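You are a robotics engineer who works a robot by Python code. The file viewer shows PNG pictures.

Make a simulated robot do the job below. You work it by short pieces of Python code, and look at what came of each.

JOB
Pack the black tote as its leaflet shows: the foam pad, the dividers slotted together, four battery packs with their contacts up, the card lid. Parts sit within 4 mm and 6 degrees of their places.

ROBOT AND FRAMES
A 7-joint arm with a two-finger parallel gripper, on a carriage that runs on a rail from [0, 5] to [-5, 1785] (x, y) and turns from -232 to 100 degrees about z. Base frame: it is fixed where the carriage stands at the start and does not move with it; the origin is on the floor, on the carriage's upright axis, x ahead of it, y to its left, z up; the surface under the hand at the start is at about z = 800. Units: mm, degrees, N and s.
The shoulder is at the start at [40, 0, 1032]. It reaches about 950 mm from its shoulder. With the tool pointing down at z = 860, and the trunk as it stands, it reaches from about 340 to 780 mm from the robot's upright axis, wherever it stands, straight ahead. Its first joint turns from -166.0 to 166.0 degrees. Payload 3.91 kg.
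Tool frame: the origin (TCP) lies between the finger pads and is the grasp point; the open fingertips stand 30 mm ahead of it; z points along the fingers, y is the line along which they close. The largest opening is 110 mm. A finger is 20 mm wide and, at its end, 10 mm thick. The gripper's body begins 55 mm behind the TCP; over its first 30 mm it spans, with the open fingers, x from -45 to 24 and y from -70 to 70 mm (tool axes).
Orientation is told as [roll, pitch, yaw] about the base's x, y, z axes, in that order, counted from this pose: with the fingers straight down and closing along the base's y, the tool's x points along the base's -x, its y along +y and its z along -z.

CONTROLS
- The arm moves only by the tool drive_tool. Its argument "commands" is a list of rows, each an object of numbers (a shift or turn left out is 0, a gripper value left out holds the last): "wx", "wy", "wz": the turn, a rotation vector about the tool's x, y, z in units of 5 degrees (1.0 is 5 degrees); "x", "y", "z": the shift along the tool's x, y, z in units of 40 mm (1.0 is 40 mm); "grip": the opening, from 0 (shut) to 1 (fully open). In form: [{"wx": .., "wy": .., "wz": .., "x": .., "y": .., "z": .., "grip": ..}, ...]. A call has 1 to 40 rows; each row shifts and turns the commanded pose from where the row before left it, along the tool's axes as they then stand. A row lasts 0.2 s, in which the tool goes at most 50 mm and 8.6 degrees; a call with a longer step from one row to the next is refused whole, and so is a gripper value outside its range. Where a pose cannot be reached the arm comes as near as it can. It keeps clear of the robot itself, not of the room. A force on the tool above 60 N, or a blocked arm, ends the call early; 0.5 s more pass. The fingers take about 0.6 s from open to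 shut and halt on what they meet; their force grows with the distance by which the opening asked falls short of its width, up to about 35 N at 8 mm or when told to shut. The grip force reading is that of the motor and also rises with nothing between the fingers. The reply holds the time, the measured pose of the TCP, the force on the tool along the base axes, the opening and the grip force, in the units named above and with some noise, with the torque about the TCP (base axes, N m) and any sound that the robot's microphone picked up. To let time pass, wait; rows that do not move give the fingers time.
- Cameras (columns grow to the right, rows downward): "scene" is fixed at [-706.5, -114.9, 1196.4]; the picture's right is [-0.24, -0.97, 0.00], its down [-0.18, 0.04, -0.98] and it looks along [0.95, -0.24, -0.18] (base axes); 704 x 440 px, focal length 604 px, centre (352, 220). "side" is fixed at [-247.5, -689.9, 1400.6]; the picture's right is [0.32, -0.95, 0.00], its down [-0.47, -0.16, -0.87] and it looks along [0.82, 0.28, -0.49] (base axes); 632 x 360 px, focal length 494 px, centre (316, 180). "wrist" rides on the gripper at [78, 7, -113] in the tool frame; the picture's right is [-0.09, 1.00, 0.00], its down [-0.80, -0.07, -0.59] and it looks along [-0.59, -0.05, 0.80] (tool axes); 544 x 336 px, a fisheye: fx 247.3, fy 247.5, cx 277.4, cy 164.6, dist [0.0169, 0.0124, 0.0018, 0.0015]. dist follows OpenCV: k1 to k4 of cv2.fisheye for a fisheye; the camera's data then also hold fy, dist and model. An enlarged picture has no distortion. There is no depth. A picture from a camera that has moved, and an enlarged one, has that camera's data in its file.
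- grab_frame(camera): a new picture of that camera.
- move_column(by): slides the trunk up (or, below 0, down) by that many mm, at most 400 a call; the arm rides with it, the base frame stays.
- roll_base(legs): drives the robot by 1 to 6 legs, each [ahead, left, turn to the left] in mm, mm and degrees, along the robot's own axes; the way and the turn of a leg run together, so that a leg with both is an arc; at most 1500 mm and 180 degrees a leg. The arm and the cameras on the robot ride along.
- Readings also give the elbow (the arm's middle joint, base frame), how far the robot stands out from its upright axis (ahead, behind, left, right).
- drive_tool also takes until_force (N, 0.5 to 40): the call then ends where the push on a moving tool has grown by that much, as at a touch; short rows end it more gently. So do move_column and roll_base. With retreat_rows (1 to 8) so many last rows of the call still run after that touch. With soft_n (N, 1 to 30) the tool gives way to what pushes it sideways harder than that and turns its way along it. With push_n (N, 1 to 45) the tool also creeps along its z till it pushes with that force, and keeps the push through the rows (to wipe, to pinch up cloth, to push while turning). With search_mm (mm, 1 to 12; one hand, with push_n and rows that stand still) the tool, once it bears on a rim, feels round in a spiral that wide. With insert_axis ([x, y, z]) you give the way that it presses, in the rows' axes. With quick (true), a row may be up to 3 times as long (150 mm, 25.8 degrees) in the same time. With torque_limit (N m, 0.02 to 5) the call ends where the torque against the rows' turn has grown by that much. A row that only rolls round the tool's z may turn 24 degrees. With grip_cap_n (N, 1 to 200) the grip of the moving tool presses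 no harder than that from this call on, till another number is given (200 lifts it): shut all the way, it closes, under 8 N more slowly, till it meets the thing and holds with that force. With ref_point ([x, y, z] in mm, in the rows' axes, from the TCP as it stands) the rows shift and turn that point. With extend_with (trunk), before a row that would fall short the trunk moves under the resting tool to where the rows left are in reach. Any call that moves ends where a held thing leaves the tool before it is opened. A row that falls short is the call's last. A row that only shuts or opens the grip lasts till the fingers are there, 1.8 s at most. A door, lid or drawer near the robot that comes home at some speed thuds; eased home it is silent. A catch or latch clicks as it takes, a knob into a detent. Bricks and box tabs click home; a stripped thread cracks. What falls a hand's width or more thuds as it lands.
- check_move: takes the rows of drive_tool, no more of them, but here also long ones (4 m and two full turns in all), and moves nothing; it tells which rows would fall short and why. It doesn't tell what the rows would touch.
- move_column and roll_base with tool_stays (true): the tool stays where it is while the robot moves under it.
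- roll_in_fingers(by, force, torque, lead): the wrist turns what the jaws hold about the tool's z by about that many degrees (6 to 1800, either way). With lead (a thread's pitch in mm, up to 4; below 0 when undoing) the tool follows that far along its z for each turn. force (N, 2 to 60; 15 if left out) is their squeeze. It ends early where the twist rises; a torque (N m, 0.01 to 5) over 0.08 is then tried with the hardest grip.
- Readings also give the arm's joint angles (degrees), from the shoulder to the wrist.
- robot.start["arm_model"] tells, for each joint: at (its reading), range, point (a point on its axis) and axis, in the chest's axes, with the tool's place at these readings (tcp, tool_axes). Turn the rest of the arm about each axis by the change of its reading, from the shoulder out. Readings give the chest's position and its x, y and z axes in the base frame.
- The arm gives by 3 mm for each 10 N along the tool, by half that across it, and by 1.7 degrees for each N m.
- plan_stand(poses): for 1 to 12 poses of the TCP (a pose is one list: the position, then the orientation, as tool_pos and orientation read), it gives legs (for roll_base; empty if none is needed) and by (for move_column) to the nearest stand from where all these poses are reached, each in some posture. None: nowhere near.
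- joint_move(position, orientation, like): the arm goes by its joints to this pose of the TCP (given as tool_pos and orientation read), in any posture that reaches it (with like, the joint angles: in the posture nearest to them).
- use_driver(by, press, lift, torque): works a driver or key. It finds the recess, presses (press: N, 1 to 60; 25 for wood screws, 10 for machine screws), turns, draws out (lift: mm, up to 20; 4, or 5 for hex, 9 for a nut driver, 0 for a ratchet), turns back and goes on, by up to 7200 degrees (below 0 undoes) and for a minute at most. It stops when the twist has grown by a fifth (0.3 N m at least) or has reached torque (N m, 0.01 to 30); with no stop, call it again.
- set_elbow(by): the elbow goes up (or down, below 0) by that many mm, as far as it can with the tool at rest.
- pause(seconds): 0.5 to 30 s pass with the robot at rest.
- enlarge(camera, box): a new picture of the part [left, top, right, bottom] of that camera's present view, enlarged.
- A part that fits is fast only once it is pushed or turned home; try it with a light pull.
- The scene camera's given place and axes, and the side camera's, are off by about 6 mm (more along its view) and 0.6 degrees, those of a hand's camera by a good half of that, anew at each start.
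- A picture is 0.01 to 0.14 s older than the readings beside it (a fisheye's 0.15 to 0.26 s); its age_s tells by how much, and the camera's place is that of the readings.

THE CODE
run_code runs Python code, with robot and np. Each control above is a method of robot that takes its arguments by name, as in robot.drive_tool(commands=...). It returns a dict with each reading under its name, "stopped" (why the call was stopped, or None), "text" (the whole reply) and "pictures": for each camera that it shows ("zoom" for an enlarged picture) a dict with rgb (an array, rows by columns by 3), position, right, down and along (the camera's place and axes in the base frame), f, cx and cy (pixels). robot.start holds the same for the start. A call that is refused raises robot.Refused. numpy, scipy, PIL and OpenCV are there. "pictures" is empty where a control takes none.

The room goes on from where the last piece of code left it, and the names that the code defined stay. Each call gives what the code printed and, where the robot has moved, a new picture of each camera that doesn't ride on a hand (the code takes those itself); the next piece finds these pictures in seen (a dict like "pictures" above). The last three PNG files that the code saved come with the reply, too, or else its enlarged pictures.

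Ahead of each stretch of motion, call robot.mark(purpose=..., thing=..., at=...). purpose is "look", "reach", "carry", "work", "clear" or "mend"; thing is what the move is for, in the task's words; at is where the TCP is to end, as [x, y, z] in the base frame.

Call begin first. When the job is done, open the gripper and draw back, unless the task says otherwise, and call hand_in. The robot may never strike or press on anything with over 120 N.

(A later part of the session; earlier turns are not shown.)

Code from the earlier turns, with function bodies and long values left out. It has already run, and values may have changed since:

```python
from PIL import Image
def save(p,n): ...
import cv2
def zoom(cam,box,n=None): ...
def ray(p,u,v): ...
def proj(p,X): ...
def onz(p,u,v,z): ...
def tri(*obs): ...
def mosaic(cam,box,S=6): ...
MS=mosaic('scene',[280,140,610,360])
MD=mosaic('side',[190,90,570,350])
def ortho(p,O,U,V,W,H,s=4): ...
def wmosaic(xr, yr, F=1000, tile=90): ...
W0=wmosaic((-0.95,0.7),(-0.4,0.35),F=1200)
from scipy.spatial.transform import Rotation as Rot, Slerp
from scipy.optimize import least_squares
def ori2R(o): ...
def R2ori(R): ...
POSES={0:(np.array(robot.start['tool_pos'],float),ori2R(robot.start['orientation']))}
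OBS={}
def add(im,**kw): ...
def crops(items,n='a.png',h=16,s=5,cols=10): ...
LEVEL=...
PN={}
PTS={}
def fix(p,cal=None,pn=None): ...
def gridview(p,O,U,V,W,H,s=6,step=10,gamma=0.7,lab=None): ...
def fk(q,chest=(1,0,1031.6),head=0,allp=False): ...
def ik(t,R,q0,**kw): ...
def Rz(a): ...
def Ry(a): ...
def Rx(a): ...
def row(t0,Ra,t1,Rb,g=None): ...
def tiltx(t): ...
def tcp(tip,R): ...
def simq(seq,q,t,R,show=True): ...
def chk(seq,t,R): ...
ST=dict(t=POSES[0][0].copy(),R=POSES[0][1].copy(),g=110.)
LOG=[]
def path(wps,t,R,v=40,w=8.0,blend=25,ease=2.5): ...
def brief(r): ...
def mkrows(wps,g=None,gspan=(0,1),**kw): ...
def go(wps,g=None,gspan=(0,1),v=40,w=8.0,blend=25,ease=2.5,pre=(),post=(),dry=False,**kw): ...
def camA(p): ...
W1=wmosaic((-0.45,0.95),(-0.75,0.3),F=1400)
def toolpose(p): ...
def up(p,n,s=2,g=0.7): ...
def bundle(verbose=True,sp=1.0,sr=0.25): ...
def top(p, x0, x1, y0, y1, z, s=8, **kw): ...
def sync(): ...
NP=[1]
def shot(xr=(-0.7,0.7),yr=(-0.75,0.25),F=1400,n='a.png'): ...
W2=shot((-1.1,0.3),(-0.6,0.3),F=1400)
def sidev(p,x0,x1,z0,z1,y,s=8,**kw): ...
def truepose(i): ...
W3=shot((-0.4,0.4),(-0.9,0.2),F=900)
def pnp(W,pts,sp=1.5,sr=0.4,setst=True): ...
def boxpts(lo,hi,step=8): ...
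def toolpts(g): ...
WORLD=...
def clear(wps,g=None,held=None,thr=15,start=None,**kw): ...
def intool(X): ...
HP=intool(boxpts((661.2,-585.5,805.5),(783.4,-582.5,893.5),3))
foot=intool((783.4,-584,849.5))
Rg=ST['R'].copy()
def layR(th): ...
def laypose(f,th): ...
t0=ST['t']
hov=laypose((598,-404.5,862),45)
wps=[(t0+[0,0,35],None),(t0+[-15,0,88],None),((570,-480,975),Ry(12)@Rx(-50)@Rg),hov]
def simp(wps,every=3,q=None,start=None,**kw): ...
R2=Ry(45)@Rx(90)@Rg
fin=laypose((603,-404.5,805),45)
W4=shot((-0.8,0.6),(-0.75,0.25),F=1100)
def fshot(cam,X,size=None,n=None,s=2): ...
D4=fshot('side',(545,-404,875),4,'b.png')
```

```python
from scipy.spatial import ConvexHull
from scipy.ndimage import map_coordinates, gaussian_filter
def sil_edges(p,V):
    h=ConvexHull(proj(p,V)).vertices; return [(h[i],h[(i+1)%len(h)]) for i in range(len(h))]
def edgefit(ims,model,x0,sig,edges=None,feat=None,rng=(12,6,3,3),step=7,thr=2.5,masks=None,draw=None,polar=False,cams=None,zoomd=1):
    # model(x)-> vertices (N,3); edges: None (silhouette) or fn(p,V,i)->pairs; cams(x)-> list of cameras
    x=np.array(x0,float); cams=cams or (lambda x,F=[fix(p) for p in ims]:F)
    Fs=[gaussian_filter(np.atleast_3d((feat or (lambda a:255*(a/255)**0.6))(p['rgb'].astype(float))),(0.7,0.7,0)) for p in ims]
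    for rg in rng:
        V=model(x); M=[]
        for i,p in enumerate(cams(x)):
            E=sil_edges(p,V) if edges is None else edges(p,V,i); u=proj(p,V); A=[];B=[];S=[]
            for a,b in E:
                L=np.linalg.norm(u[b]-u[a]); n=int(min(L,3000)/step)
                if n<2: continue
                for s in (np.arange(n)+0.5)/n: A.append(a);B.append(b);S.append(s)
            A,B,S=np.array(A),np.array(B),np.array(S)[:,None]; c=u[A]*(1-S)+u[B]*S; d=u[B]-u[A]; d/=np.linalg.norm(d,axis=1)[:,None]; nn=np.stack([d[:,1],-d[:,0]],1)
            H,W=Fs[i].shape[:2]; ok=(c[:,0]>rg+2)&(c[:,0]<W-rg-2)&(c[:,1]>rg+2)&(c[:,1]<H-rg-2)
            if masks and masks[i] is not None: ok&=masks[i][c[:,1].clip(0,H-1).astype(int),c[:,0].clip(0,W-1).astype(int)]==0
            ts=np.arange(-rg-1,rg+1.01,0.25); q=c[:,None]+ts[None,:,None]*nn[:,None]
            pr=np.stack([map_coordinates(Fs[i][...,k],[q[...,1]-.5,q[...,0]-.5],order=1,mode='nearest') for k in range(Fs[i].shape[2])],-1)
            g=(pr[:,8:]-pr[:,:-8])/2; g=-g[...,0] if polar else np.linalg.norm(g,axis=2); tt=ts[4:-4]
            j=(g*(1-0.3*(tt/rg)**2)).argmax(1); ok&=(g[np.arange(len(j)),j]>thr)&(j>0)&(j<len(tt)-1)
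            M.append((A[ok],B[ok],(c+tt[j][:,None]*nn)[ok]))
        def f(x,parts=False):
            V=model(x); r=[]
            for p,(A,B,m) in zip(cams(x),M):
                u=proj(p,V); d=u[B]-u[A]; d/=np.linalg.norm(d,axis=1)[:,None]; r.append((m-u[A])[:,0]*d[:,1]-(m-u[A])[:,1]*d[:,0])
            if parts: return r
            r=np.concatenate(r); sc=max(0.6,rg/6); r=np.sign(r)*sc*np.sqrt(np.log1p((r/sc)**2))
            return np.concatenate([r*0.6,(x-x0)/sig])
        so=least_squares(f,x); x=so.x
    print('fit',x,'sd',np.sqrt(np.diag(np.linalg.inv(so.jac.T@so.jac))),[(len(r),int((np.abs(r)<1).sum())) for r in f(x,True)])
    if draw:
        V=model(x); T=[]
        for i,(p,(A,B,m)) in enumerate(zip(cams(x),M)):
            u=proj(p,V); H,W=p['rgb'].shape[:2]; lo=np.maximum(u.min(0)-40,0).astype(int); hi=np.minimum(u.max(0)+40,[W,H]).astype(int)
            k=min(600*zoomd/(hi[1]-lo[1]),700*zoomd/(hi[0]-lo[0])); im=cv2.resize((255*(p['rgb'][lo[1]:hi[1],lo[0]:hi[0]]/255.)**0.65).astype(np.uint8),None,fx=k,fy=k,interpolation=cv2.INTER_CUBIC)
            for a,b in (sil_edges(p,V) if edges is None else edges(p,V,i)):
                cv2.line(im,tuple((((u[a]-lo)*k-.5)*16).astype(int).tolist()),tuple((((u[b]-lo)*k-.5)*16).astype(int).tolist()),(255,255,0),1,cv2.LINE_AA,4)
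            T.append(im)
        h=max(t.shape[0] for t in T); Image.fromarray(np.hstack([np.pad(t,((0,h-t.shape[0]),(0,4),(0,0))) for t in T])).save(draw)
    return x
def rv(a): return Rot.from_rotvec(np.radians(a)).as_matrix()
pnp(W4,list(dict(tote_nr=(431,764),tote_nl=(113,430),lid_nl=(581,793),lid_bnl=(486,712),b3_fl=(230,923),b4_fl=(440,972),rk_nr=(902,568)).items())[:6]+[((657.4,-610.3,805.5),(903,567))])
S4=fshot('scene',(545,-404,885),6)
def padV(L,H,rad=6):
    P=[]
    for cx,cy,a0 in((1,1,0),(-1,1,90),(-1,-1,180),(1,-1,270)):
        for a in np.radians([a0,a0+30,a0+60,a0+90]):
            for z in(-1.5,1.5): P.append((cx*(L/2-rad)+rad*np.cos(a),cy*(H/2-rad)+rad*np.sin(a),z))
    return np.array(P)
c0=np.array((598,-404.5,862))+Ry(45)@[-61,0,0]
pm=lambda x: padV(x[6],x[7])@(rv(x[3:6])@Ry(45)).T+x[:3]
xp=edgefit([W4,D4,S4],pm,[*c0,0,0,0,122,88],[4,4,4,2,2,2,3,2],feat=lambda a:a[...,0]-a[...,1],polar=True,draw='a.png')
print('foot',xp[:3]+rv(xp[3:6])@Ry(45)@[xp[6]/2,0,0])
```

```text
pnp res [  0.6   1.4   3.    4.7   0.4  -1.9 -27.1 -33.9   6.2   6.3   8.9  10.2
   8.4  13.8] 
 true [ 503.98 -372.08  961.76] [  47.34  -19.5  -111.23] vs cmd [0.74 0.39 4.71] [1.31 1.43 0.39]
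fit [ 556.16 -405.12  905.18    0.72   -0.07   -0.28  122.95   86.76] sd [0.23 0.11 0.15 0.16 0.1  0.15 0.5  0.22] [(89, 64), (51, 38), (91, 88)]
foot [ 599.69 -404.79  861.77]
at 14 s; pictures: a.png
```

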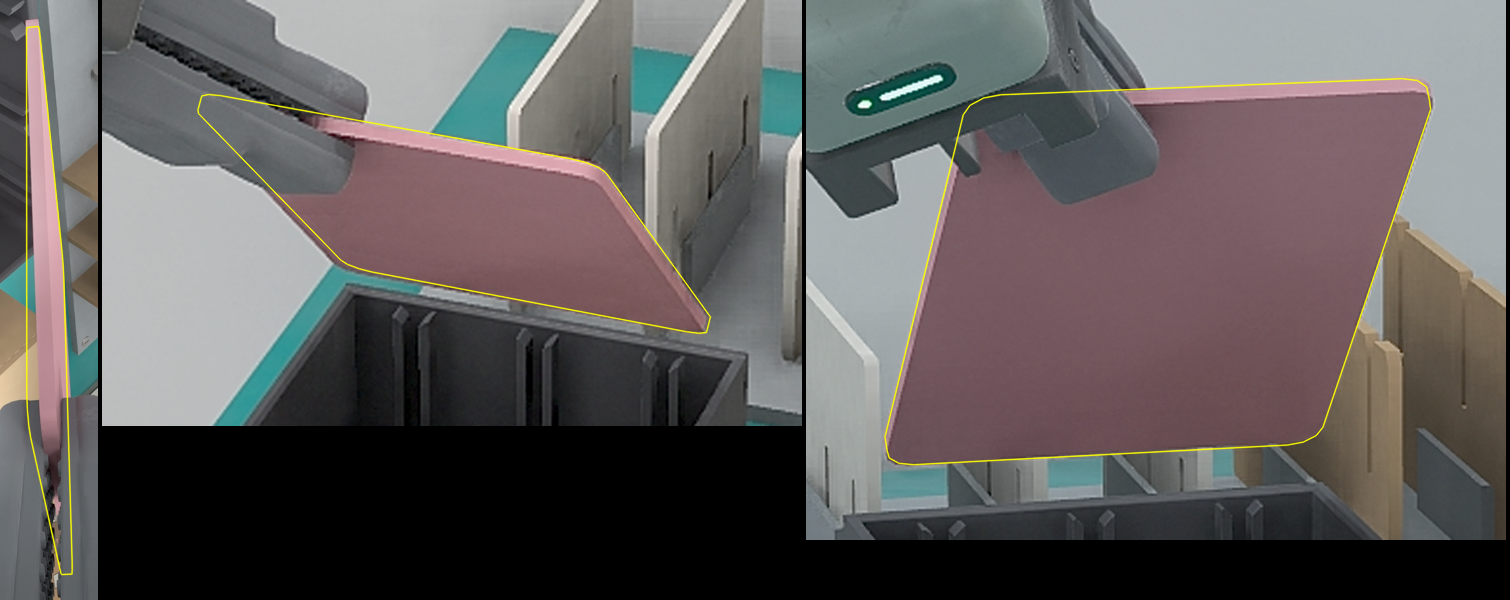

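```python
ST['t'],ST['R']=LOG[-1]['t'],LOG[-1]['R']
pnp(W4,list(dict(tote_nr=(431,764),tote_nl=(113,430),lid_nl=(581,793),b3_fl=(230,923),b4_fl=(440,972)).items())+[((657.4,-610.3,805.5),(903,567))])
xp=edgefit([D4,S4],pm,[*c0,0,0,0,122,88],[4,4,4,2,2,2,3,2],feat=lambda a:a[...,0]-a[...,1],polar=True)
xp=edgefit([W4,D4,S4],pm,xp,[4,4,4,2,2,2,3,2],feat=lambda a:a[...,0]-a[...,1],polar=True,draw='a.png')
print('foot',xp[:3]+rv(xp[3:6])@Ry(45)@[xp[6]/2,0,0])
```

```text
pnp res [-0.9 -1.6  1.4  1.7 -1.3 -7.  -2.3  3.   0.6  2.5  2.8  0.7] 
 true [ 503.71 -372.69  956.98] [  48.14  -21.14 -111.58] vs cmd [ 0.48 -0.22 -0.06] [-0.48  1.33  0.29]
fit [ 554.77 -404.87  905.5     0.41    0.14    0.39  121.95   87.07] sd [0.36 0.11 0.16 0.19 0.21 0.22 0.82 0.22] [(51, 51), (90, 90)]
fit [ 553.74 -404.64  905.72    0.34    0.92    0.98  119.21   87.3 ] sd [0.14 0.1  0.13 0.13 0.03 0.14 0.37 0.21] [(176, 172), (51, 25), (90, 89)]
foot [ 595.2  -403.68  862.9 ]
at 14 s; pictures: a.png
```

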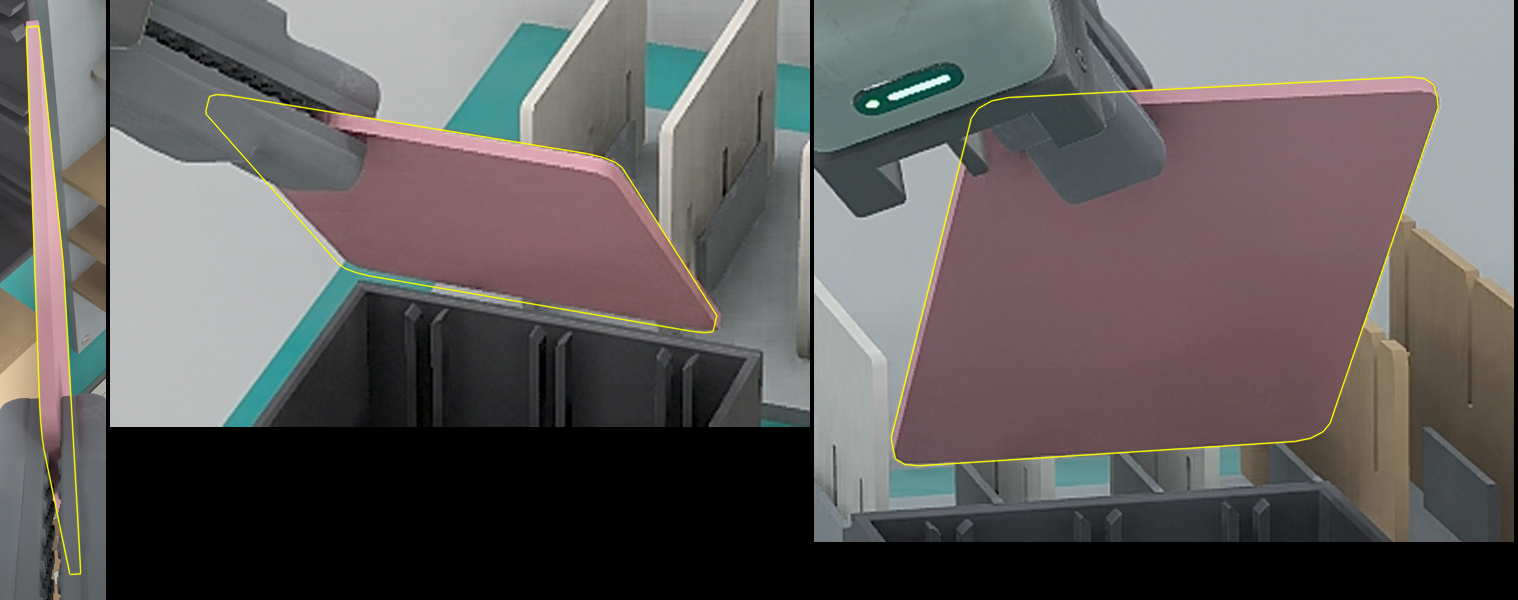

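```python
add('W4',tote_nr=(431,764),tote_nl=(113,430),lid_nl=(579,788),b3_fl=(230,923),b4_fl=(440,972),rk_nr=(903,567),rs_nr=(916,548),b3_fr=(368,938),lab_nl=(715,732))
add('W1',rk_nr=(1369,173)); add('MD',b3_fr=(951,1054.5))
crops([(im,k,v) for (im,k),v in OBS.items() if im=='W4' or k=='rk_nr'],cols=10)
```

```text
at 14 s; pictures: a.png
```

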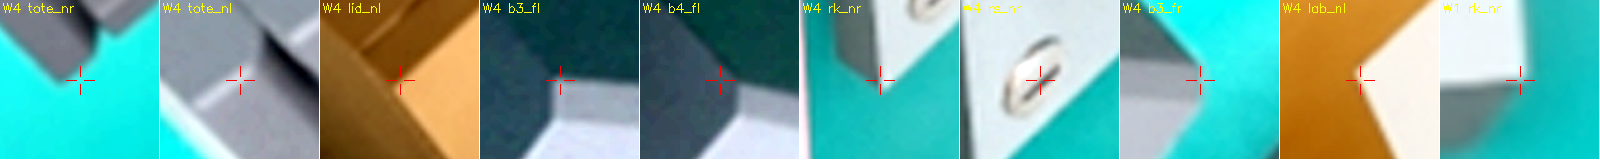

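```python
for k in ('b3_fl','b4_fl','b3_fr'): del OBS[('W4',k)]
add('W4',tote_nr=(427,764.6),tote_nl=(104,435),lid_nl=(578.5,790.5),rk_nr=(903,569),lab_nl=(713.5,731),rs_nr=(916,548.5)); add('W1',rk_nr=(1370.3,173.3))
LEVEL['rack']=['rk_nl','rk_fr','rk_nr']; PN[4]=np.zeros(6)
add('W3',rs_fr=(418.5,485.5),rk_fr=(441.5,467),k3_0=(168,770.5),k3_1=(176.5,541),k3_2=(184,357),k3_3=(186.5,305),k2_2=(31,373),k2_3=(40,321))
bundle(('T_f','tote','table','r','k1','k3','lid'))
xp=edgefit([D4,S4],pm,[*c0,0,0,0,122,88],[4,4,4,2,2,2,3,2],feat=lambda a:a[...,0]-a[...,1],polar=True)
print('foot',xp[:3]+rv(xp[3:6])@Ry(45)@[xp[6]/2,0,0])
xp3=edgefit([W4,D4,S4],pm,xp,[4,4,4,2,2,2,3,2],feat=lambda a:a[...,0]-a[...,1],polar=True)
print('foot',xp3[:3]+rv(xp3[3:6])@Ry(45)@[xp3[6]/2,0,0])
t,R=truepose(4); print(t,t-LOG[-1]['t'],np.degrees(Rot.from_matrix(R@LOG[-1]['R'].T).as_rotvec()))
```

```text
D1 rms 1.06 []
GD rms 0.57 []
MD rms 0.49 []
MS rms 0.67 []
S1 rms 1.59 [('T_fpn', array([-0.2, -4.8]))]
S1b rms 0.65 []
W0 rms 0.65 []
W1 rms 0.53 []
W2 rms 0.32 []
W3 rms 0.32 []
W4 rms 0.47 []
scene [-0.11  5.22  9.23 -0.39 -0.22  0.33]
side [ 3.31  5.57  1.47 -0.1   0.08 -0.06]
wrist [ 0.81 -2.57  2.68  0.26  0.24 -0.09]
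pose 0 [-0.64  1.37  0.28 -0.02 -0.05 -0.16]
pose 1 [-2.62 -0.86 -0.37 -0.33 -0.01  0.37]
pose 2 [ 1.63  0.97  0.01 -0.04 -0.12  0.07]
pose 3 [-0.23  0.08  0.16  0.13 -0.16  0.02]
pose 4 [ 1.23 -1.21  0.44 -0.02  0.16 -0.14]
T_fmf [ -9.55 -55.68  29.84]
T_fmn [  9.52 -55.79  30.12]
T_fpf [-9.61 55.85 29.96]
T_fpn [ 9.51 55.87 30.27]
k1_0 [ 666.74 -480.12  862.42]
k1_1 [ 718.6  -479.8   862.46]
k1_2 [ 770.89 -479.77  862.43]
k1_3 [ 787.81 -479.76  862.48]
k3_0 [ 666.98 -550.17  862.43]
k3_1 [ 718.94 -550.01  862.48]
k3_2 [ 771.31 -549.74  862.45]
k3_3 [ 788.19 -549.95  862.46]
lid_bnl [ 493.68 -491.58  799.2 ]
lid_fl [ 599.2  -489.86  851.92]
lid_fr [ 601.17 -639.03  851.93]
lid_nl [ 493.94 -491.48  851.97]
lid_nr [ 496.08 -640.65  851.9 ]
rk_fr [ 788.88 -609.6   804.02]
rk_nl [ 657.35 -347.66  804.  ]
rk_nr [ 656.84 -609.53  804.  ]
rs_fr [ 781.07 -602.5   805.79]
rs_nl [ 664.51 -354.64  805.04]
rs_nr [ 663.95 -602.48  805.17]
table [ 832.14 -318.45  799.15]
tote_bnl [ 471.6  -355.51  799.22]
tote_bnr [ 471.81 -452.28  799.22]
tote_fl [ 613.03 -355.37  846.84]
tote_fr [ 612.99 -451.81  846.93]
tote_nl [ 472.28 -355.27  846.92]
tote_nr [ 472.05 -452.11  846.93]
{'tab': 799.21, 'tote': 846.91, 'lid': 851.93, 'bat': 821.93, 'leaf': 1064.45, 'scr': 805.44, 'ys': 806.5, 'brown': 862.45, 'rack': 804.01}
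fit [ 554.8  -404.02  904.14    0.38    0.17    0.4   122.04   87.17] sd [0.36 0.11 0.16 0.19 0.21 0.22 0.83 0.22] [(51, 51), (90, 90)]
foot [ 597.82 -403.44  860.87]
fit [ 555.05 -404.08  904.09    0.42    0.47    0.59  120.97   87.21] sd [0.12 0.1  0.12 0.13 0.03 0.13 0.32 0.2 ] [(181, 177), (51, 49), (90, 88)]
foot [ 597.46 -403.32  860.97]
[ 503.58 -372.43  956.23] [ 0.34  0.04 -0.81] [-0.19  0.84  0.17]
at 14 s; pictures: none, as the robot has not moved
```

```python
ST['t'],ST['R']=truepose(4)
for k in WORLD:
    lo,hi=WORLD[k]; WORLD[k]=(np.array(lo)+[0,0.8,-1.4],np.array(hi)+[0,0.8,-1.4])
WORLD['bottle']=((192,-420,799),(254,-358,875))
def moveobj(src,dst,dR):
    # tool pose that takes held point src to dst and turns the held thing by dR
    return np.array(dst,float)+dR@(ST['t']-np.array(src,float)),dR@ST['R']
dR=rv([-0.4,-0.35,-0.5]); f0=(597.6,-403.4,860.9)
w1=moveobj(f0,(600.5,-403.65,845),dR); w2=moveobj(f0,(603,-403.65,808),dR); w3=moveobj(f0,(603.2,-403.65,803.0),dR)
robot.mark(purpose='carry',thing='foam pad',at=[float(x) for x in w3[0]])
clear([(w3[0]+[-34,0,-11],None)],g=18,start=w3)
r=go([w1,w2,w3],v=10,blend=4,until_force=4)
D5=fshot('side',(545,-404,845),4,'b.png',1.5); S5=fshot('scene',(545,-404,845),6,'c.png',1.5)
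```

```text
rows 3 clearance {'fingers/tote_n': (7.7, 1.0)}
t=16.8 pos=[508.7, -371.2, 899.1] ori=[49.4, -21.3, -112.5] F=[-0.9, 0.5, 0.4] M=[0.04, -0.02, 0.02] w=2.1 gf=17.9 q=[5.5, 40.4, -39.5, 120.1, 153.8, 30.5, -73.1] {"joints allow a turn about the tool's z of": [260.0, -180.0]} 
   cmd [ 508.87 -371.2   897.54] err [-0.17 -0.    1.56] [-0.48 -0.19  0.15]
at 17 s; pictures: scene, side, b.png, c.png
```

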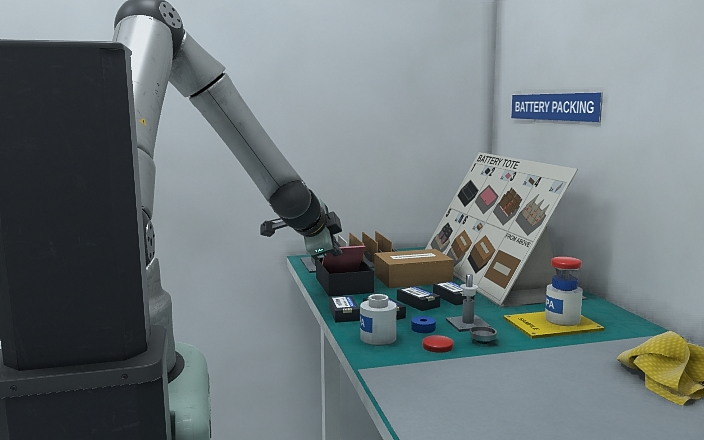

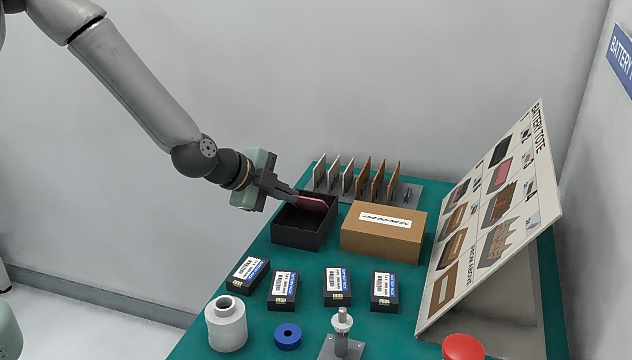

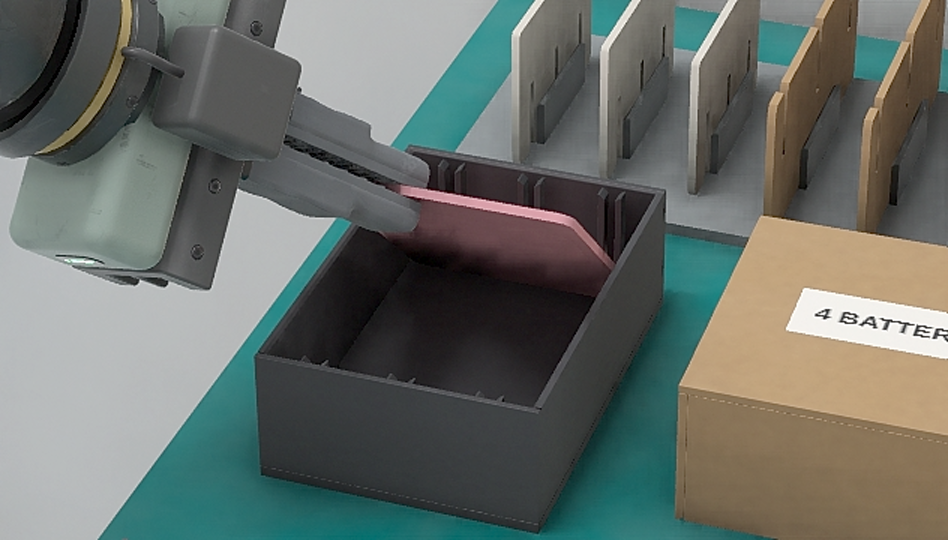

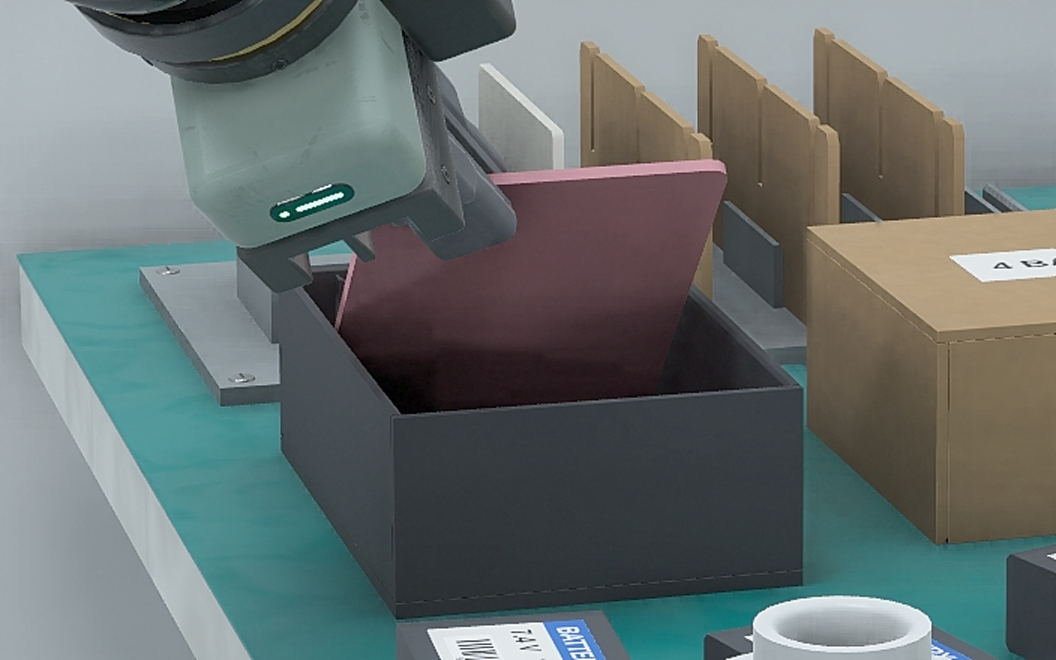

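```python
c1=np.array((603.2,-403.65,803))+Ry(45)@[-60.75,0,0]
x5=edgefit([D5,S5],pm,[*c1,0,0,0,121.5,87.2],[2,2,2,.5,.5,.5,.3,.1],feat=lambda a:a[...,0]-a[...,1],polar=True,rng=(6,3,3))
ft=x5[:3]+rv(x5[3:6])@Ry(45)@[x5[6]/2,0,0]; print('foot',ft)
if np.linalg.norm(ft-(603.2,-403.65,803))<1.8:
    e=ST['t']+[-36,0,-12]
    robot.mark(purpose='carry',thing='foam pad',at=[float(x) for x in e])
    r=go([(e,None)],v=9,ease=2,pre=[dict(grip=18/110)])
    D6=fshot('side',(545,-404,835),4,'b.png',1.5); save(ST['w'],'a.png')
```

```text
fit [ 560.47 -403.85  847.02   -0.08    0.09    0.03  121.51   87.21] sd [0.53 0.2  0.41 0.28 0.35 0.3  0.3  0.1 ] [(22, 22), (42, 42)]
foot [ 603.36 -403.89  803.99]
t=18.8 pos=[472.8, -372.5, 887.8] ori=[49.4, -21.1, -112.5] F=[0.1, 0.1, 0.2] M=[-0.02, 0.02, 0.02] w=18.1 gf=0.2 q=[6.3, 40.8, -41.2, 125.2, 153.6, 36.5, -74.6] {"joints allow a turn about the tool's z of": [260.0, -180.0]} 
   cmd [ 472.87 -371.2   885.54] err [-0.07 -1.3   2.26] [-0.29 -0.27  0.15]
at 19 s; pictures: scene, side, b.png, a.png
```

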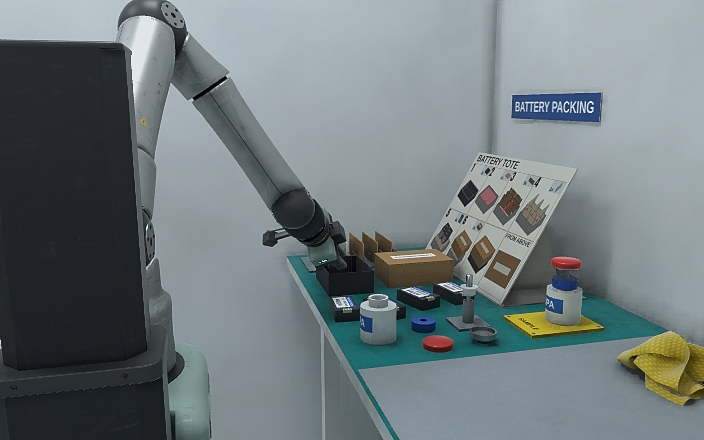

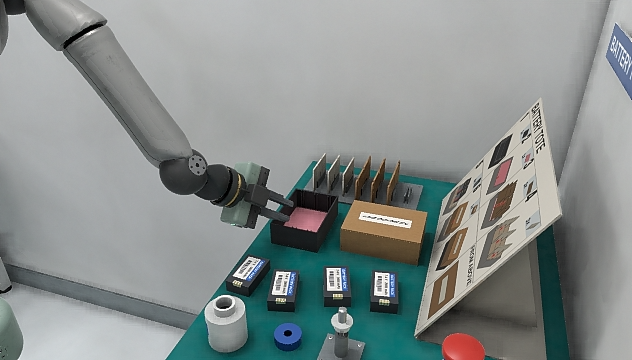

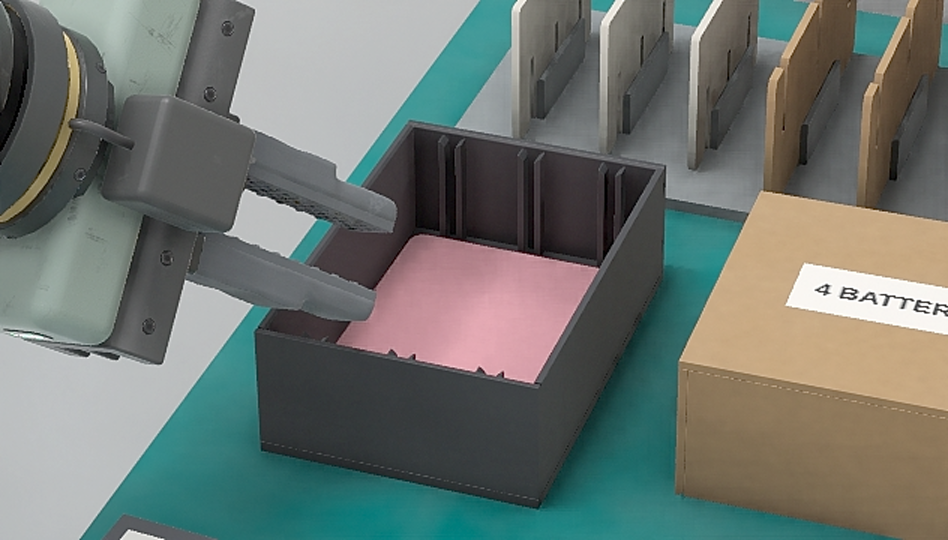

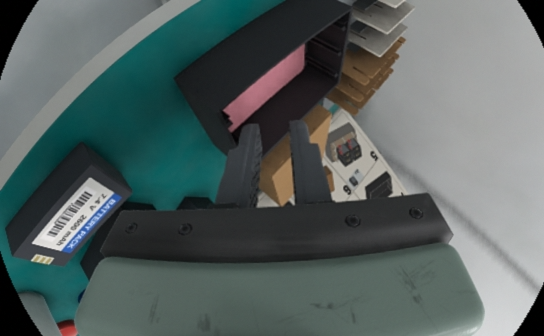

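```python
W5=shot((-0.55,0.45),(-0.8,0.05),F=1100,n=None)
pm2=lambda x: padV(121.5,87.2)@rv(x[3:6]).T+x[:3]
edgefit([W5,D6],pm2,[542.6,-403.65,803.2,0,0,0],[2,2,2,2,3,2],feat=lambda a:a[...,0]-a[...,1],polar=True,draw='a.png')
```

```text
W5 tool [ 471.32 -370.92  887.37] [  49.45  -20.92 -112.57] vs cmd [-1.55  0.28  1.84] [-0.14 -0.38  0.1 ]
fit [ 540.87 -409.16  803.1     0.88   -0.5    -0.07] sd [0.6  0.18 0.51 0.68 0.21 0.31] [(78, 78), (36, 21)]
at 19 s; pictures: a.png
```

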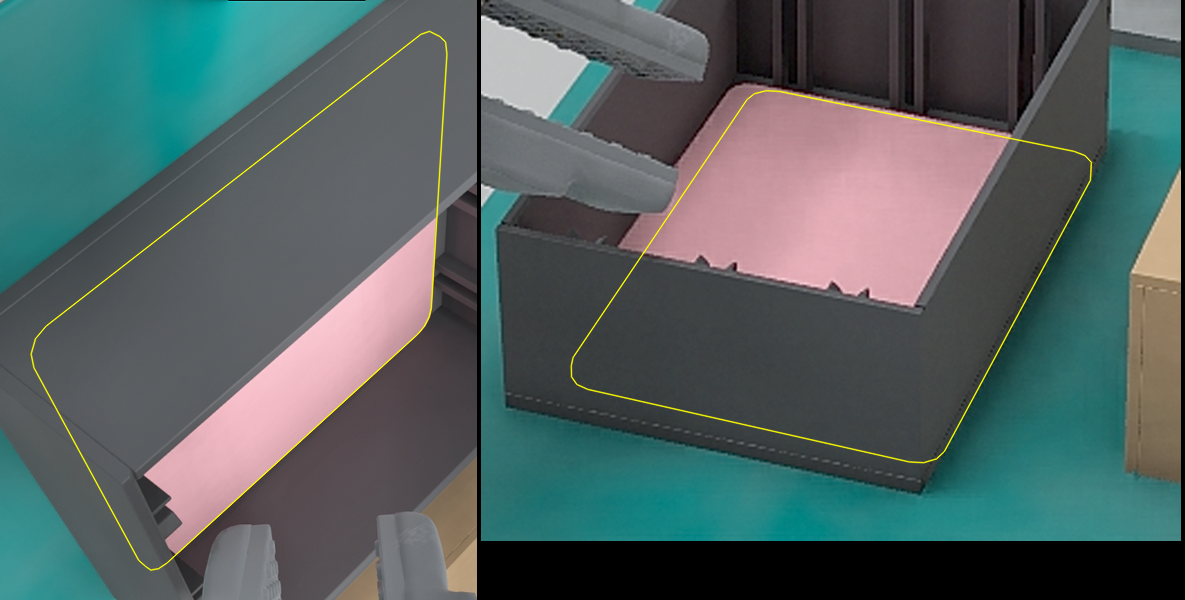

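```python
def boxV(c,yaw,L,Wd,z0,z1):
    P=np.array([(sx*L/2,sy*Wd/2,z) for z in(z0,z1) for sx,sy in((-1,1),(1,1),(1,-1),(-1,-1))]); return P@Rz(yaw).T+[c[0],c[1],0]
ZT=799.2
TOTE=np.array([542.6,-403.65,0.]); TD=[140.9,96.7,47.7]
LID=np.array([547.6,-565.25,0.8]); LD=[105.2,149.2,52.7]
xx=edgefit([MS,MD,W1,W4],lambda x:boxV(x[:2],x[2],x[3],x[4],ZT,ZT+x[5]),[*TOTE,*TD],[1,1,1,1,1,1],rng=(4,3)); TOTE=xx[:3]; TD=xx[3:]
xx=edgefit([MS,MD,W1],lambda x:boxV(x[:2],x[2],x[3],x[4],ZT,ZT+x[5]),[*LID,*LD],[1,1,1,1,1,1],rng=(4,3)); LID=xx[:3]; LD=xx[3:]
def toteV(x=None):
    x=TOTE if x is None else x; return boxV(x[:2],x[2],TD[0],TD[1],ZT,ZT+TD[2])
def lidV(): return boxV(LID[:2],LID[2],LD[0],LD[1],ZT,ZT+LD[2])
def gmask(p,g=None,extra=()):
    h=(ST['r']['gripper_width'] if g is None else g)/2; m=np.zeros(p['rgb'].shape[:2],np.uint8)
    if p['cam']=='wrist': t,R=POSES[p['pose']]; q=fix(p,pn={})
    else: t,R=ST['t'],ST['R']; q=fix(p)
    B=[boxpts((-25,-60,-105),(25,60,-54),200)]
    if p['cam']!='wrist': B+=[boxpts((-47,-20,-98),(-24,20,-54),200),boxpts((-42,-42,-250),(42,42,-105),200),boxpts((40,-12,-148),(110,26,-100),200)]
    for s in(1,-1): B+=[boxpts((-10.5,h-.5,5),(10.5,h+11.5,31),200)*[1,s,1],boxpts((-11,h-.5,-45),(11,h+16,8),200)*[1,s,1],boxpts((-13,h+2,-70),(13,h+18,-42),200)*[1,s,1]]
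    for b in list(B)+list(extra): cv2.fillConvexPoly(m,cv2.convexHull(proj(q,b@R.T+t).clip(-2e4,2e4).astype(np.int32)),1)
    return cv2.dilate(m,np.ones((7,7),np.uint8))
def locate(W,objs=None,extra=(),draw=None,setst=True,rng=(16,8,4,3)):
    i=W['pose']; t,R=POSES[i]; e0=np.concatenate([ST['t']-t,np.degrees(Rot.from_matrix(ST['R']@R.T).as_rotvec())])*[.6,.6,.6,.3,.3,.3]
    objs=objs or [toteV(),lidV()]; V=np.vstack(objs); off=np.cumsum([0]+[len(o) for o in objs])
    ed=lambda p,V,_:[(a+o,b+o) for ob,o in zip(objs,off) for a,b in sil_edges(p,ob)]
    PN[i]=edgefit([W],lambda x:V,e0,[1.5]*3+[.4]*3,edges=ed,rng=rng,masks=[gmask(W,extra=extra)],cams=lambda e:[fix(W,pn={i:e})],draw=draw,thr=4,step=10)
    t,R=truepose(i); print(' true',t,R2ori(R),'vs cmd',t-ST['t'],np.degrees(Rot.from_matrix(R@ST['R'].T).as_rotvec()))
    if setst: ST['t'],ST['R']=t,R
locate(W5)
edgefit([W5,D6],pm2,[542.6,-403.65,803.2,0,0,0],[2,2,2,2,3,2],feat=lambda a:a[...,0]-a[...,1],polar=True,draw='a.png')
```

```text
fit [ 542.42 -403.66   -0.03  140.96   96.79   47.83] sd [0.03 0.02 0.03 0.06 0.04 0.05] [(137, 112), (184, 160), (356, 356), (279, 227)]
fit [ 547.37 -565.13    0.82  105.6   149.41   52.95] sd [0.04 0.04 0.03 0.07 0.08 0.08] [(172, 152), (219, 191), (376, 372)]
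fit [ 3.7   0.16 -0.93  0.08  0.13 -0.09] sd [0.1  0.12 0.14 0.05 0.06 0.05] [(237, 233)]
 true [ 475.01 -370.76  886.45] [  49.29  -20.89 -112.6 ] vs cmd [2.14 0.44 0.91] [-0.06 -0.25  0.01]
fit [ 543.81 -408.71  802.06    0.88   -0.51    0.06] sd [0.58 0.18 0.36 0.46 0.21 0.31] [(78, 78), (35, 34)]
at 19 s; pictures: a.png
```

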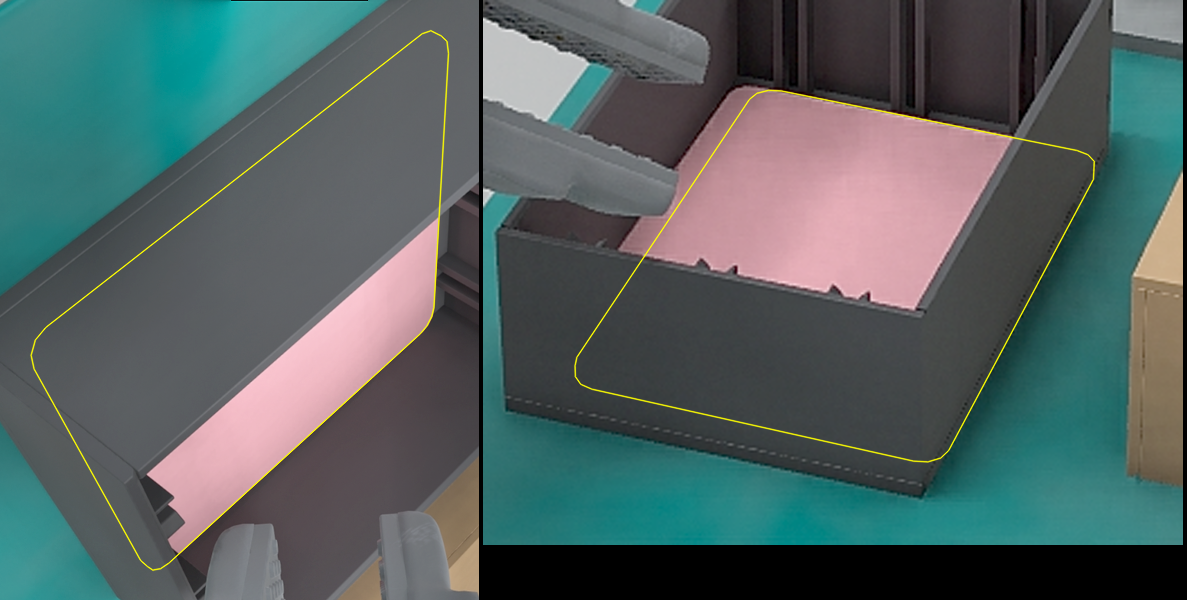

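```python
for y0,z0 in((-402.5,805),(-403.6,804)):
    xq=edgefit([W5,D6],pm2,[542.6,y0,z0,0,0,0],[2,1,2,2,3,2],feat=lambda a:a[...,0]-a[...,1],polar=True,rng=(5,3,3),draw='a.png')
```

```text
fit [ 541.07 -403.04  804.73   -0.28    0.11   -0.91] sd [0.6  0.55 0.24 0.53 0.37 0.57] [(80, 80), (25, 25)]
fit [ 540.95 -403.43  804.73    0.06   -0.04   -0.69] sd [0.59 0.51 0.23 0.52 0.35 0.55] [(80, 80), (25, 25)]
at 19 s; pictures: a.png
```

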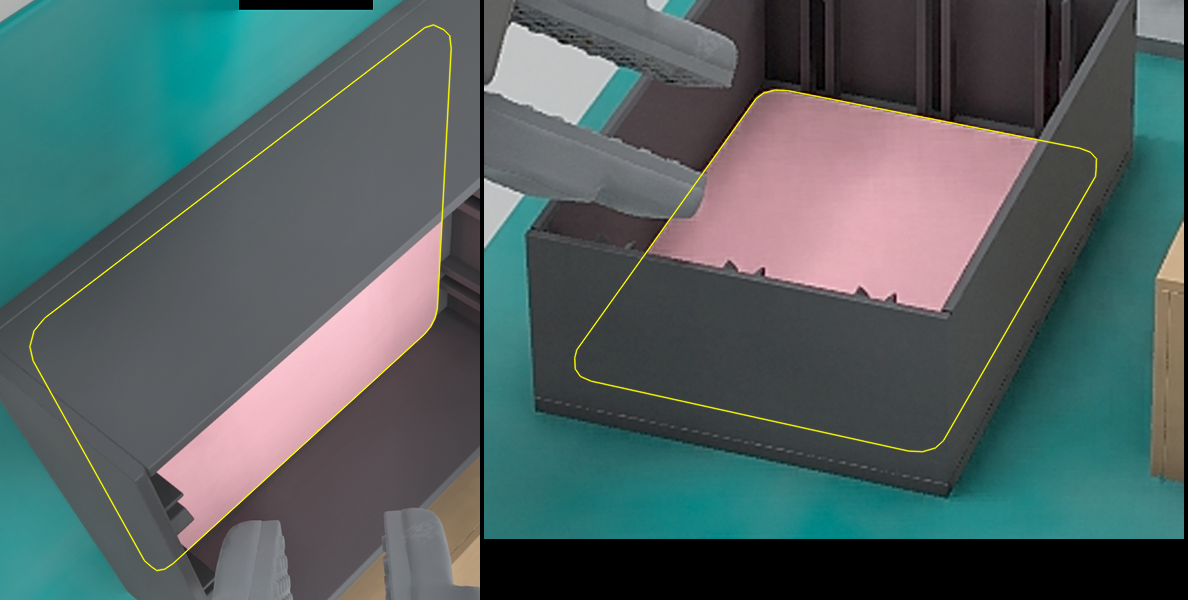

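```python
ZB=862.45
def brown_tops(c,z=ZB,yaw=0):
    return [np.array([(a,-1.5,0),(b,-1.5,0),(b,1.5,0),(a,1.5,0)])@Rz(yaw).T+[c[0],c[1],z] for a,b in((-65,-56),(-48.2,-4),(4,48.2),(56,65))]
def grey_top(c,z=ZB,yaw=0): return [np.array([(-43.6,-1.5,0),(43.6,-1.5,0),(43.6,1.5,0),(-43.6,1.5,0)])@Rz(yaw).T+[c[0],c[1],z]]
def multi(objs):
    off=np.cumsum([0]+[len(o) for o in objs])
    return lambda p,V,_:[(a+o,b+o) for o,e in zip(off[:-1],off[1:]) for a,b in sil_edges(p,V[o:e])]
RK={}
for k,y in(('k1',-478.35),('k2',-513.4),('k3',-548.5)):
    RK[k]=edgefit([W2,MD],lambda x:np.vstack(brown_tops(x[:2],x[2],x[3])),[722.9,y,ZB,0],[1,1,.5,.5],edges=multi(brown_tops((0,0))),rng=(5,3,2),step=5)
for k,y in(('g1',-373.9),('g2',-408.6),('g3',-443.5)):
    RK[k]=edgefit([W2,MD],lambda x:np.vstack(grey_top(x[:2],x[2],x[3])),[722.5,y,ZB,0],[1,1,.5,.5],edges=multi(grey_top((0,0))),rng=(5,3,2),step=5)
plate=np.array([PTS['rk_nl'],PTS['rk_nr'],PTS['rk_fr'],PTS['rk_nl']+PTS['rk_fr']-PTS['rk_nr']])
def rackobjs(keys):
    O=[plate]
    for k in keys: x=RK[k]; O+=(brown_tops if k[0]=='k' else grey_top)(x[:2],x[2],x[3])
    return O
Rk=tiltx(45); pg=tcp((708,RK['k1'][1],ZB-9.5),Rk)
wps=[(ST['t']+[0,0,35],None),(pg+[-35,0,45],Rk),(pg,Rk)]
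clear(wps); simp(wps)
```

```text
fit [ 722.55 -478.49  862.65    0.18] sd [0.19 0.14 0.2  0.04] [(239, 239), (54, 54)]
fit [ 722.55 -513.52  862.79    0.17] sd [0.21 0.11 0.22 0.04] [(237, 237), (54, 54)]
fit [ 722.7  -548.54  862.83    0.14] sd [0.21 0.06 0.23 0.03] [(237, 236), (54, 54)]
fit [ 722.67 -373.09  862.18    0.26] sd [0.32 0.2  0.15 0.06] [(189, 189), (48, 48)]
fit [ 722.65 -408.23  862.35    0.2 ] sd [0.33 0.2  0.18 0.06] [(184, 184), (46, 46)]
fit [ 722.61 -443.33  862.49    0.18] sd [0.35 0.2  0.22 0.06] [(181, 181), (46, 46)]
rows 16 clearance {'fingers/browns': (-17.1, 1.0), 'fingers/greys': (9.3, 1.0), 'fingers/tote_n': (10.6, 0.02)}
  2 [ 14.  34. -33. 119. 143.  24. -61.] 0.0
  5 [ 50.  35.  10. 106. 120.   4. -32.] 0.0
  8 [ 72.  50.  44.  91. 134. -16. -40.] 0.0
  11 [ 73.  63.  54.  74. 145. -27. -39.] 0.0
  14 [ 67.  74.  56.  57. 150. -32. -38.] 0.0
  15 [ 65.  76.  56.  54. 150. -33. -38.] 0.0
 max step [17.  5. 21.  6.  9.  9. 12.] travel [77. 50. 99. 71. 64. 69. 57.]
at 19 s; pictures: none, as the robot has not moved
```

```python
wps=[(ST['t']+[0,0,30],None),((545,-415,930),Ry(18)@Rx(-45)@tiltx(68)),(pg+[-35,0,42],Rk),(pg,Rk)]
clear(wps); simp(wps,every=2); go(wps,dry=True)
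```

```text
rows 17 clearance {'fingers/browns': (-17.1, 1.0), 'fingers/greys': (9.3, 1.0), 'fingers/tote_n': (10.4, 0.01)}
  1 [  8.  35. -39. 124. 149.  32. -70.] 0.0
  3 [ 19.  34. -30. 119. 140.  31. -53.] 0.0
  5 [ 28.  35. -21. 115. 132.  32. -35.] 0.0
  7 [ 34.  37. -15. 110. 126.  34. -18.] 0.0
  9 [ 39.  40. -10. 101. 112.  30.   8.] 0.0
  11 [ 37.  46. -13.  87.  89.  32.  47.] 0.0
  13 [ 35.  54. -19.  71.  76.  43.  80.] 0.0
  15 [ 35.  64. -21.  57.  74.  46.  93.] 0.0
  16 [ 35.  66. -21.  54.  74.  46.  94.] 0.0
 max step [ 5.  5.  5.  9. 12.  6. 20.] travel [ 38.  39.  43.  71.  80.  31. 169.]
17 every row is in reach
at 19 s; pictures: scene, side
```

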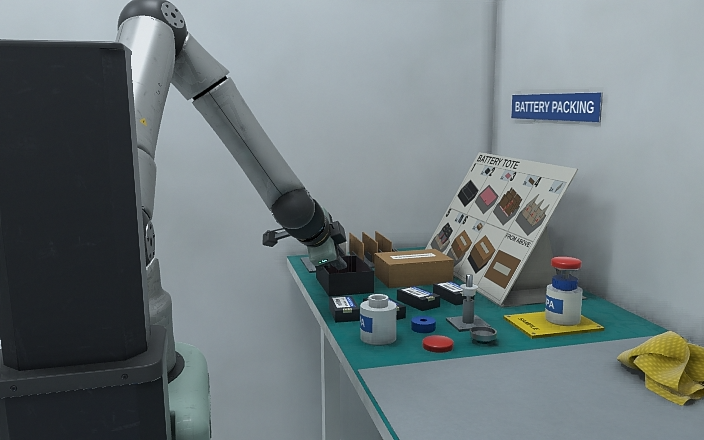

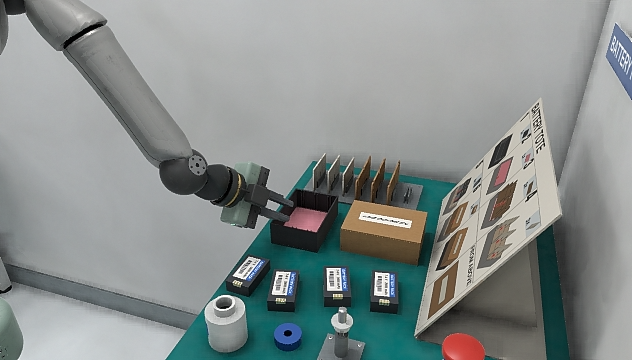

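```python
Rk=Rz(0.17)@tiltx(45); pg=tcp((708,RK['k1'][1]-0.04,ZB-9.5),Rk)
wps=[(ST['t']+[0,0,30],None),((545,-415,930),Ry(18)@Rx(-45)@tiltx(68)),(pg+[-35,0,40],Rk),(pg+[-18,0,22],Rk)]
def mark(p,th,at): robot.mark(purpose=p,thing=th,at=[round(float(x),1) for x in at])
mark('reach','brown divider',pg)
r=go(wps,w=7.5)
W=shot((-0.8,0.7),(-0.75,0.2),F=1100,n=None)
locate(W,rackobjs(['k1','k2','k3','g1','g2','g3']),draw='a.png',rng=(10,6,4,3))
```

```text
t=22.6 pos=[666.9, -479.7, 896.3] ori=[0.0, 45.0, -179.9] F=[0.3, -0.4, -0.1] M=[0.0, 0.05, 0.04] w=18.1 gf=0.0 q=[38.1, 61.0, -14.0, 59.4, 67.7, 43.7, 93.2] {"joints allow a turn about the tool's z of": [80.0, -320.0]} 
   cmd [ 668.79 -478.6   896.16] err [-1.89 -1.1   0.14] [ 0.   -0.   -0.07]
W6 tool [ 668.21 -478.34  895.78] [  -0.04   44.87 -179.94] vs cmd [-0.58  0.26 -0.39] [ 0.03  0.13 -0.08]
fit [-0.8  -1.49  1.56  0.34 -0.19  0.04] sd [0.16 0.04 0.08 0.02 0.07 0.02] [(804, 702)]
 true [ 667.41 -479.83  897.33] [ -0.52  45.06 179.77] vs cmd [-1.38 -1.23  1.17] [ 0.36 -0.06 -0.03]
at 23 s; pictures: scene, side, a.png
```

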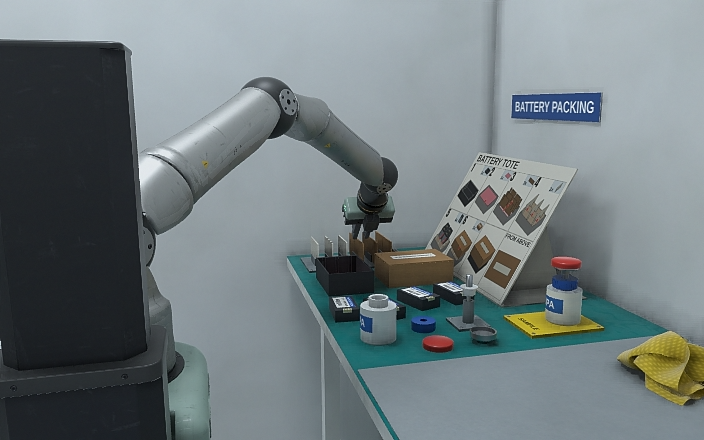

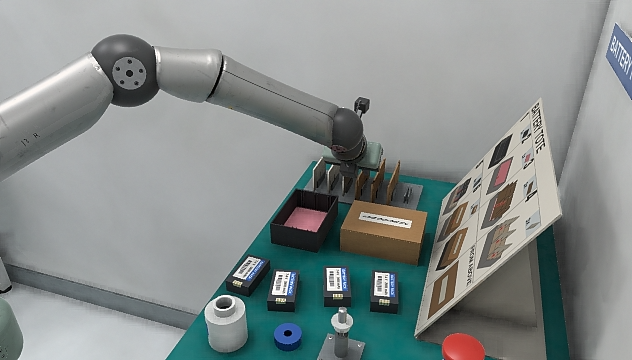

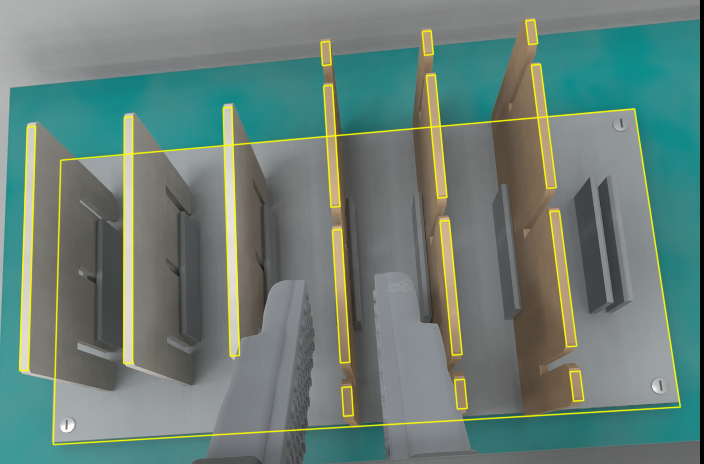

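```python
r=go([(pg,Rk)],v=15,ease=2,post=[dict(grip=0.0)],grip_cap_n=200)
def after_grip(k,left,draw='a.png'):
    W=shot((-0.8,0.7),(-0.75,0.2),F=1100,n=None)
    locate(W,rackobjs(left),rng=(10,6,4,3))
    fn=brown_tops if k[0]=='k' else grey_top
    x=edgefit([W],lambda x:np.vstack(fn(x[:2],x[2],x[3])),RK[k],[1,1,.1,.5],edges=multi(fn((0,0))),rng=(8,4,2),step=5,masks=[gmask(W)],draw=draw)
    c=intool(x[:3]); Rh=ST['R'].T@Rz(x[3]); print('in tool',c,'x axis',Rh[:,0]*57.3,'up',Rh[:,2]*57.3); return c,Rh
hc,hR=after_grip('k1',['k2','k3','g1','g2','g3'])
```

```text
t=24.3 pos=[686.9, -477.5, 873.1] ori=[0.8, 44.8, -179.4] F=[-0.4, 0.3, -0.5] M=[-0.02, 0.0, -0.01] w=2.0 gf=34.7 q=[37.4, 65.2, -14.0, 54.6, 67.4, 42.6, 94.8] {"joints allow a turn about the tool's z of": [80.0, -320.0]} 
   cmd [ 686.79 -478.6   874.16] err [ 0.11  1.1  -1.06] [-0.57  0.2  -0.13]
W7 tool [ 685.93 -477.83  873.79] [   0.69   44.79 -179.31] vs cmd [-0.86  0.77 -0.37] [-0.49  0.2   0.03]
fit [ 1.78 -0.44 -0.34  0.22 -0.21 -0.13] sd [0.1  0.03 0.05 0.02 0.05 0.02] [(777, 618)]
 true [ 687.71 -478.27  873.45] [   0.38   45.   -179.65] vs cmd [ 0.93  0.33 -0.71] [-0.27 -0.   -0.09]
fit [ 723.65 -478.41  862.67    0.28] sd [0.1  0.04 0.1  0.07] [(168, 167)]
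in tool [17.79  0.14 33.04] x axis [40.52 -0.2  40.52] up [ 40.52   0.27 -40.52]
at 24 s; pictures: scene, side, a.png
```

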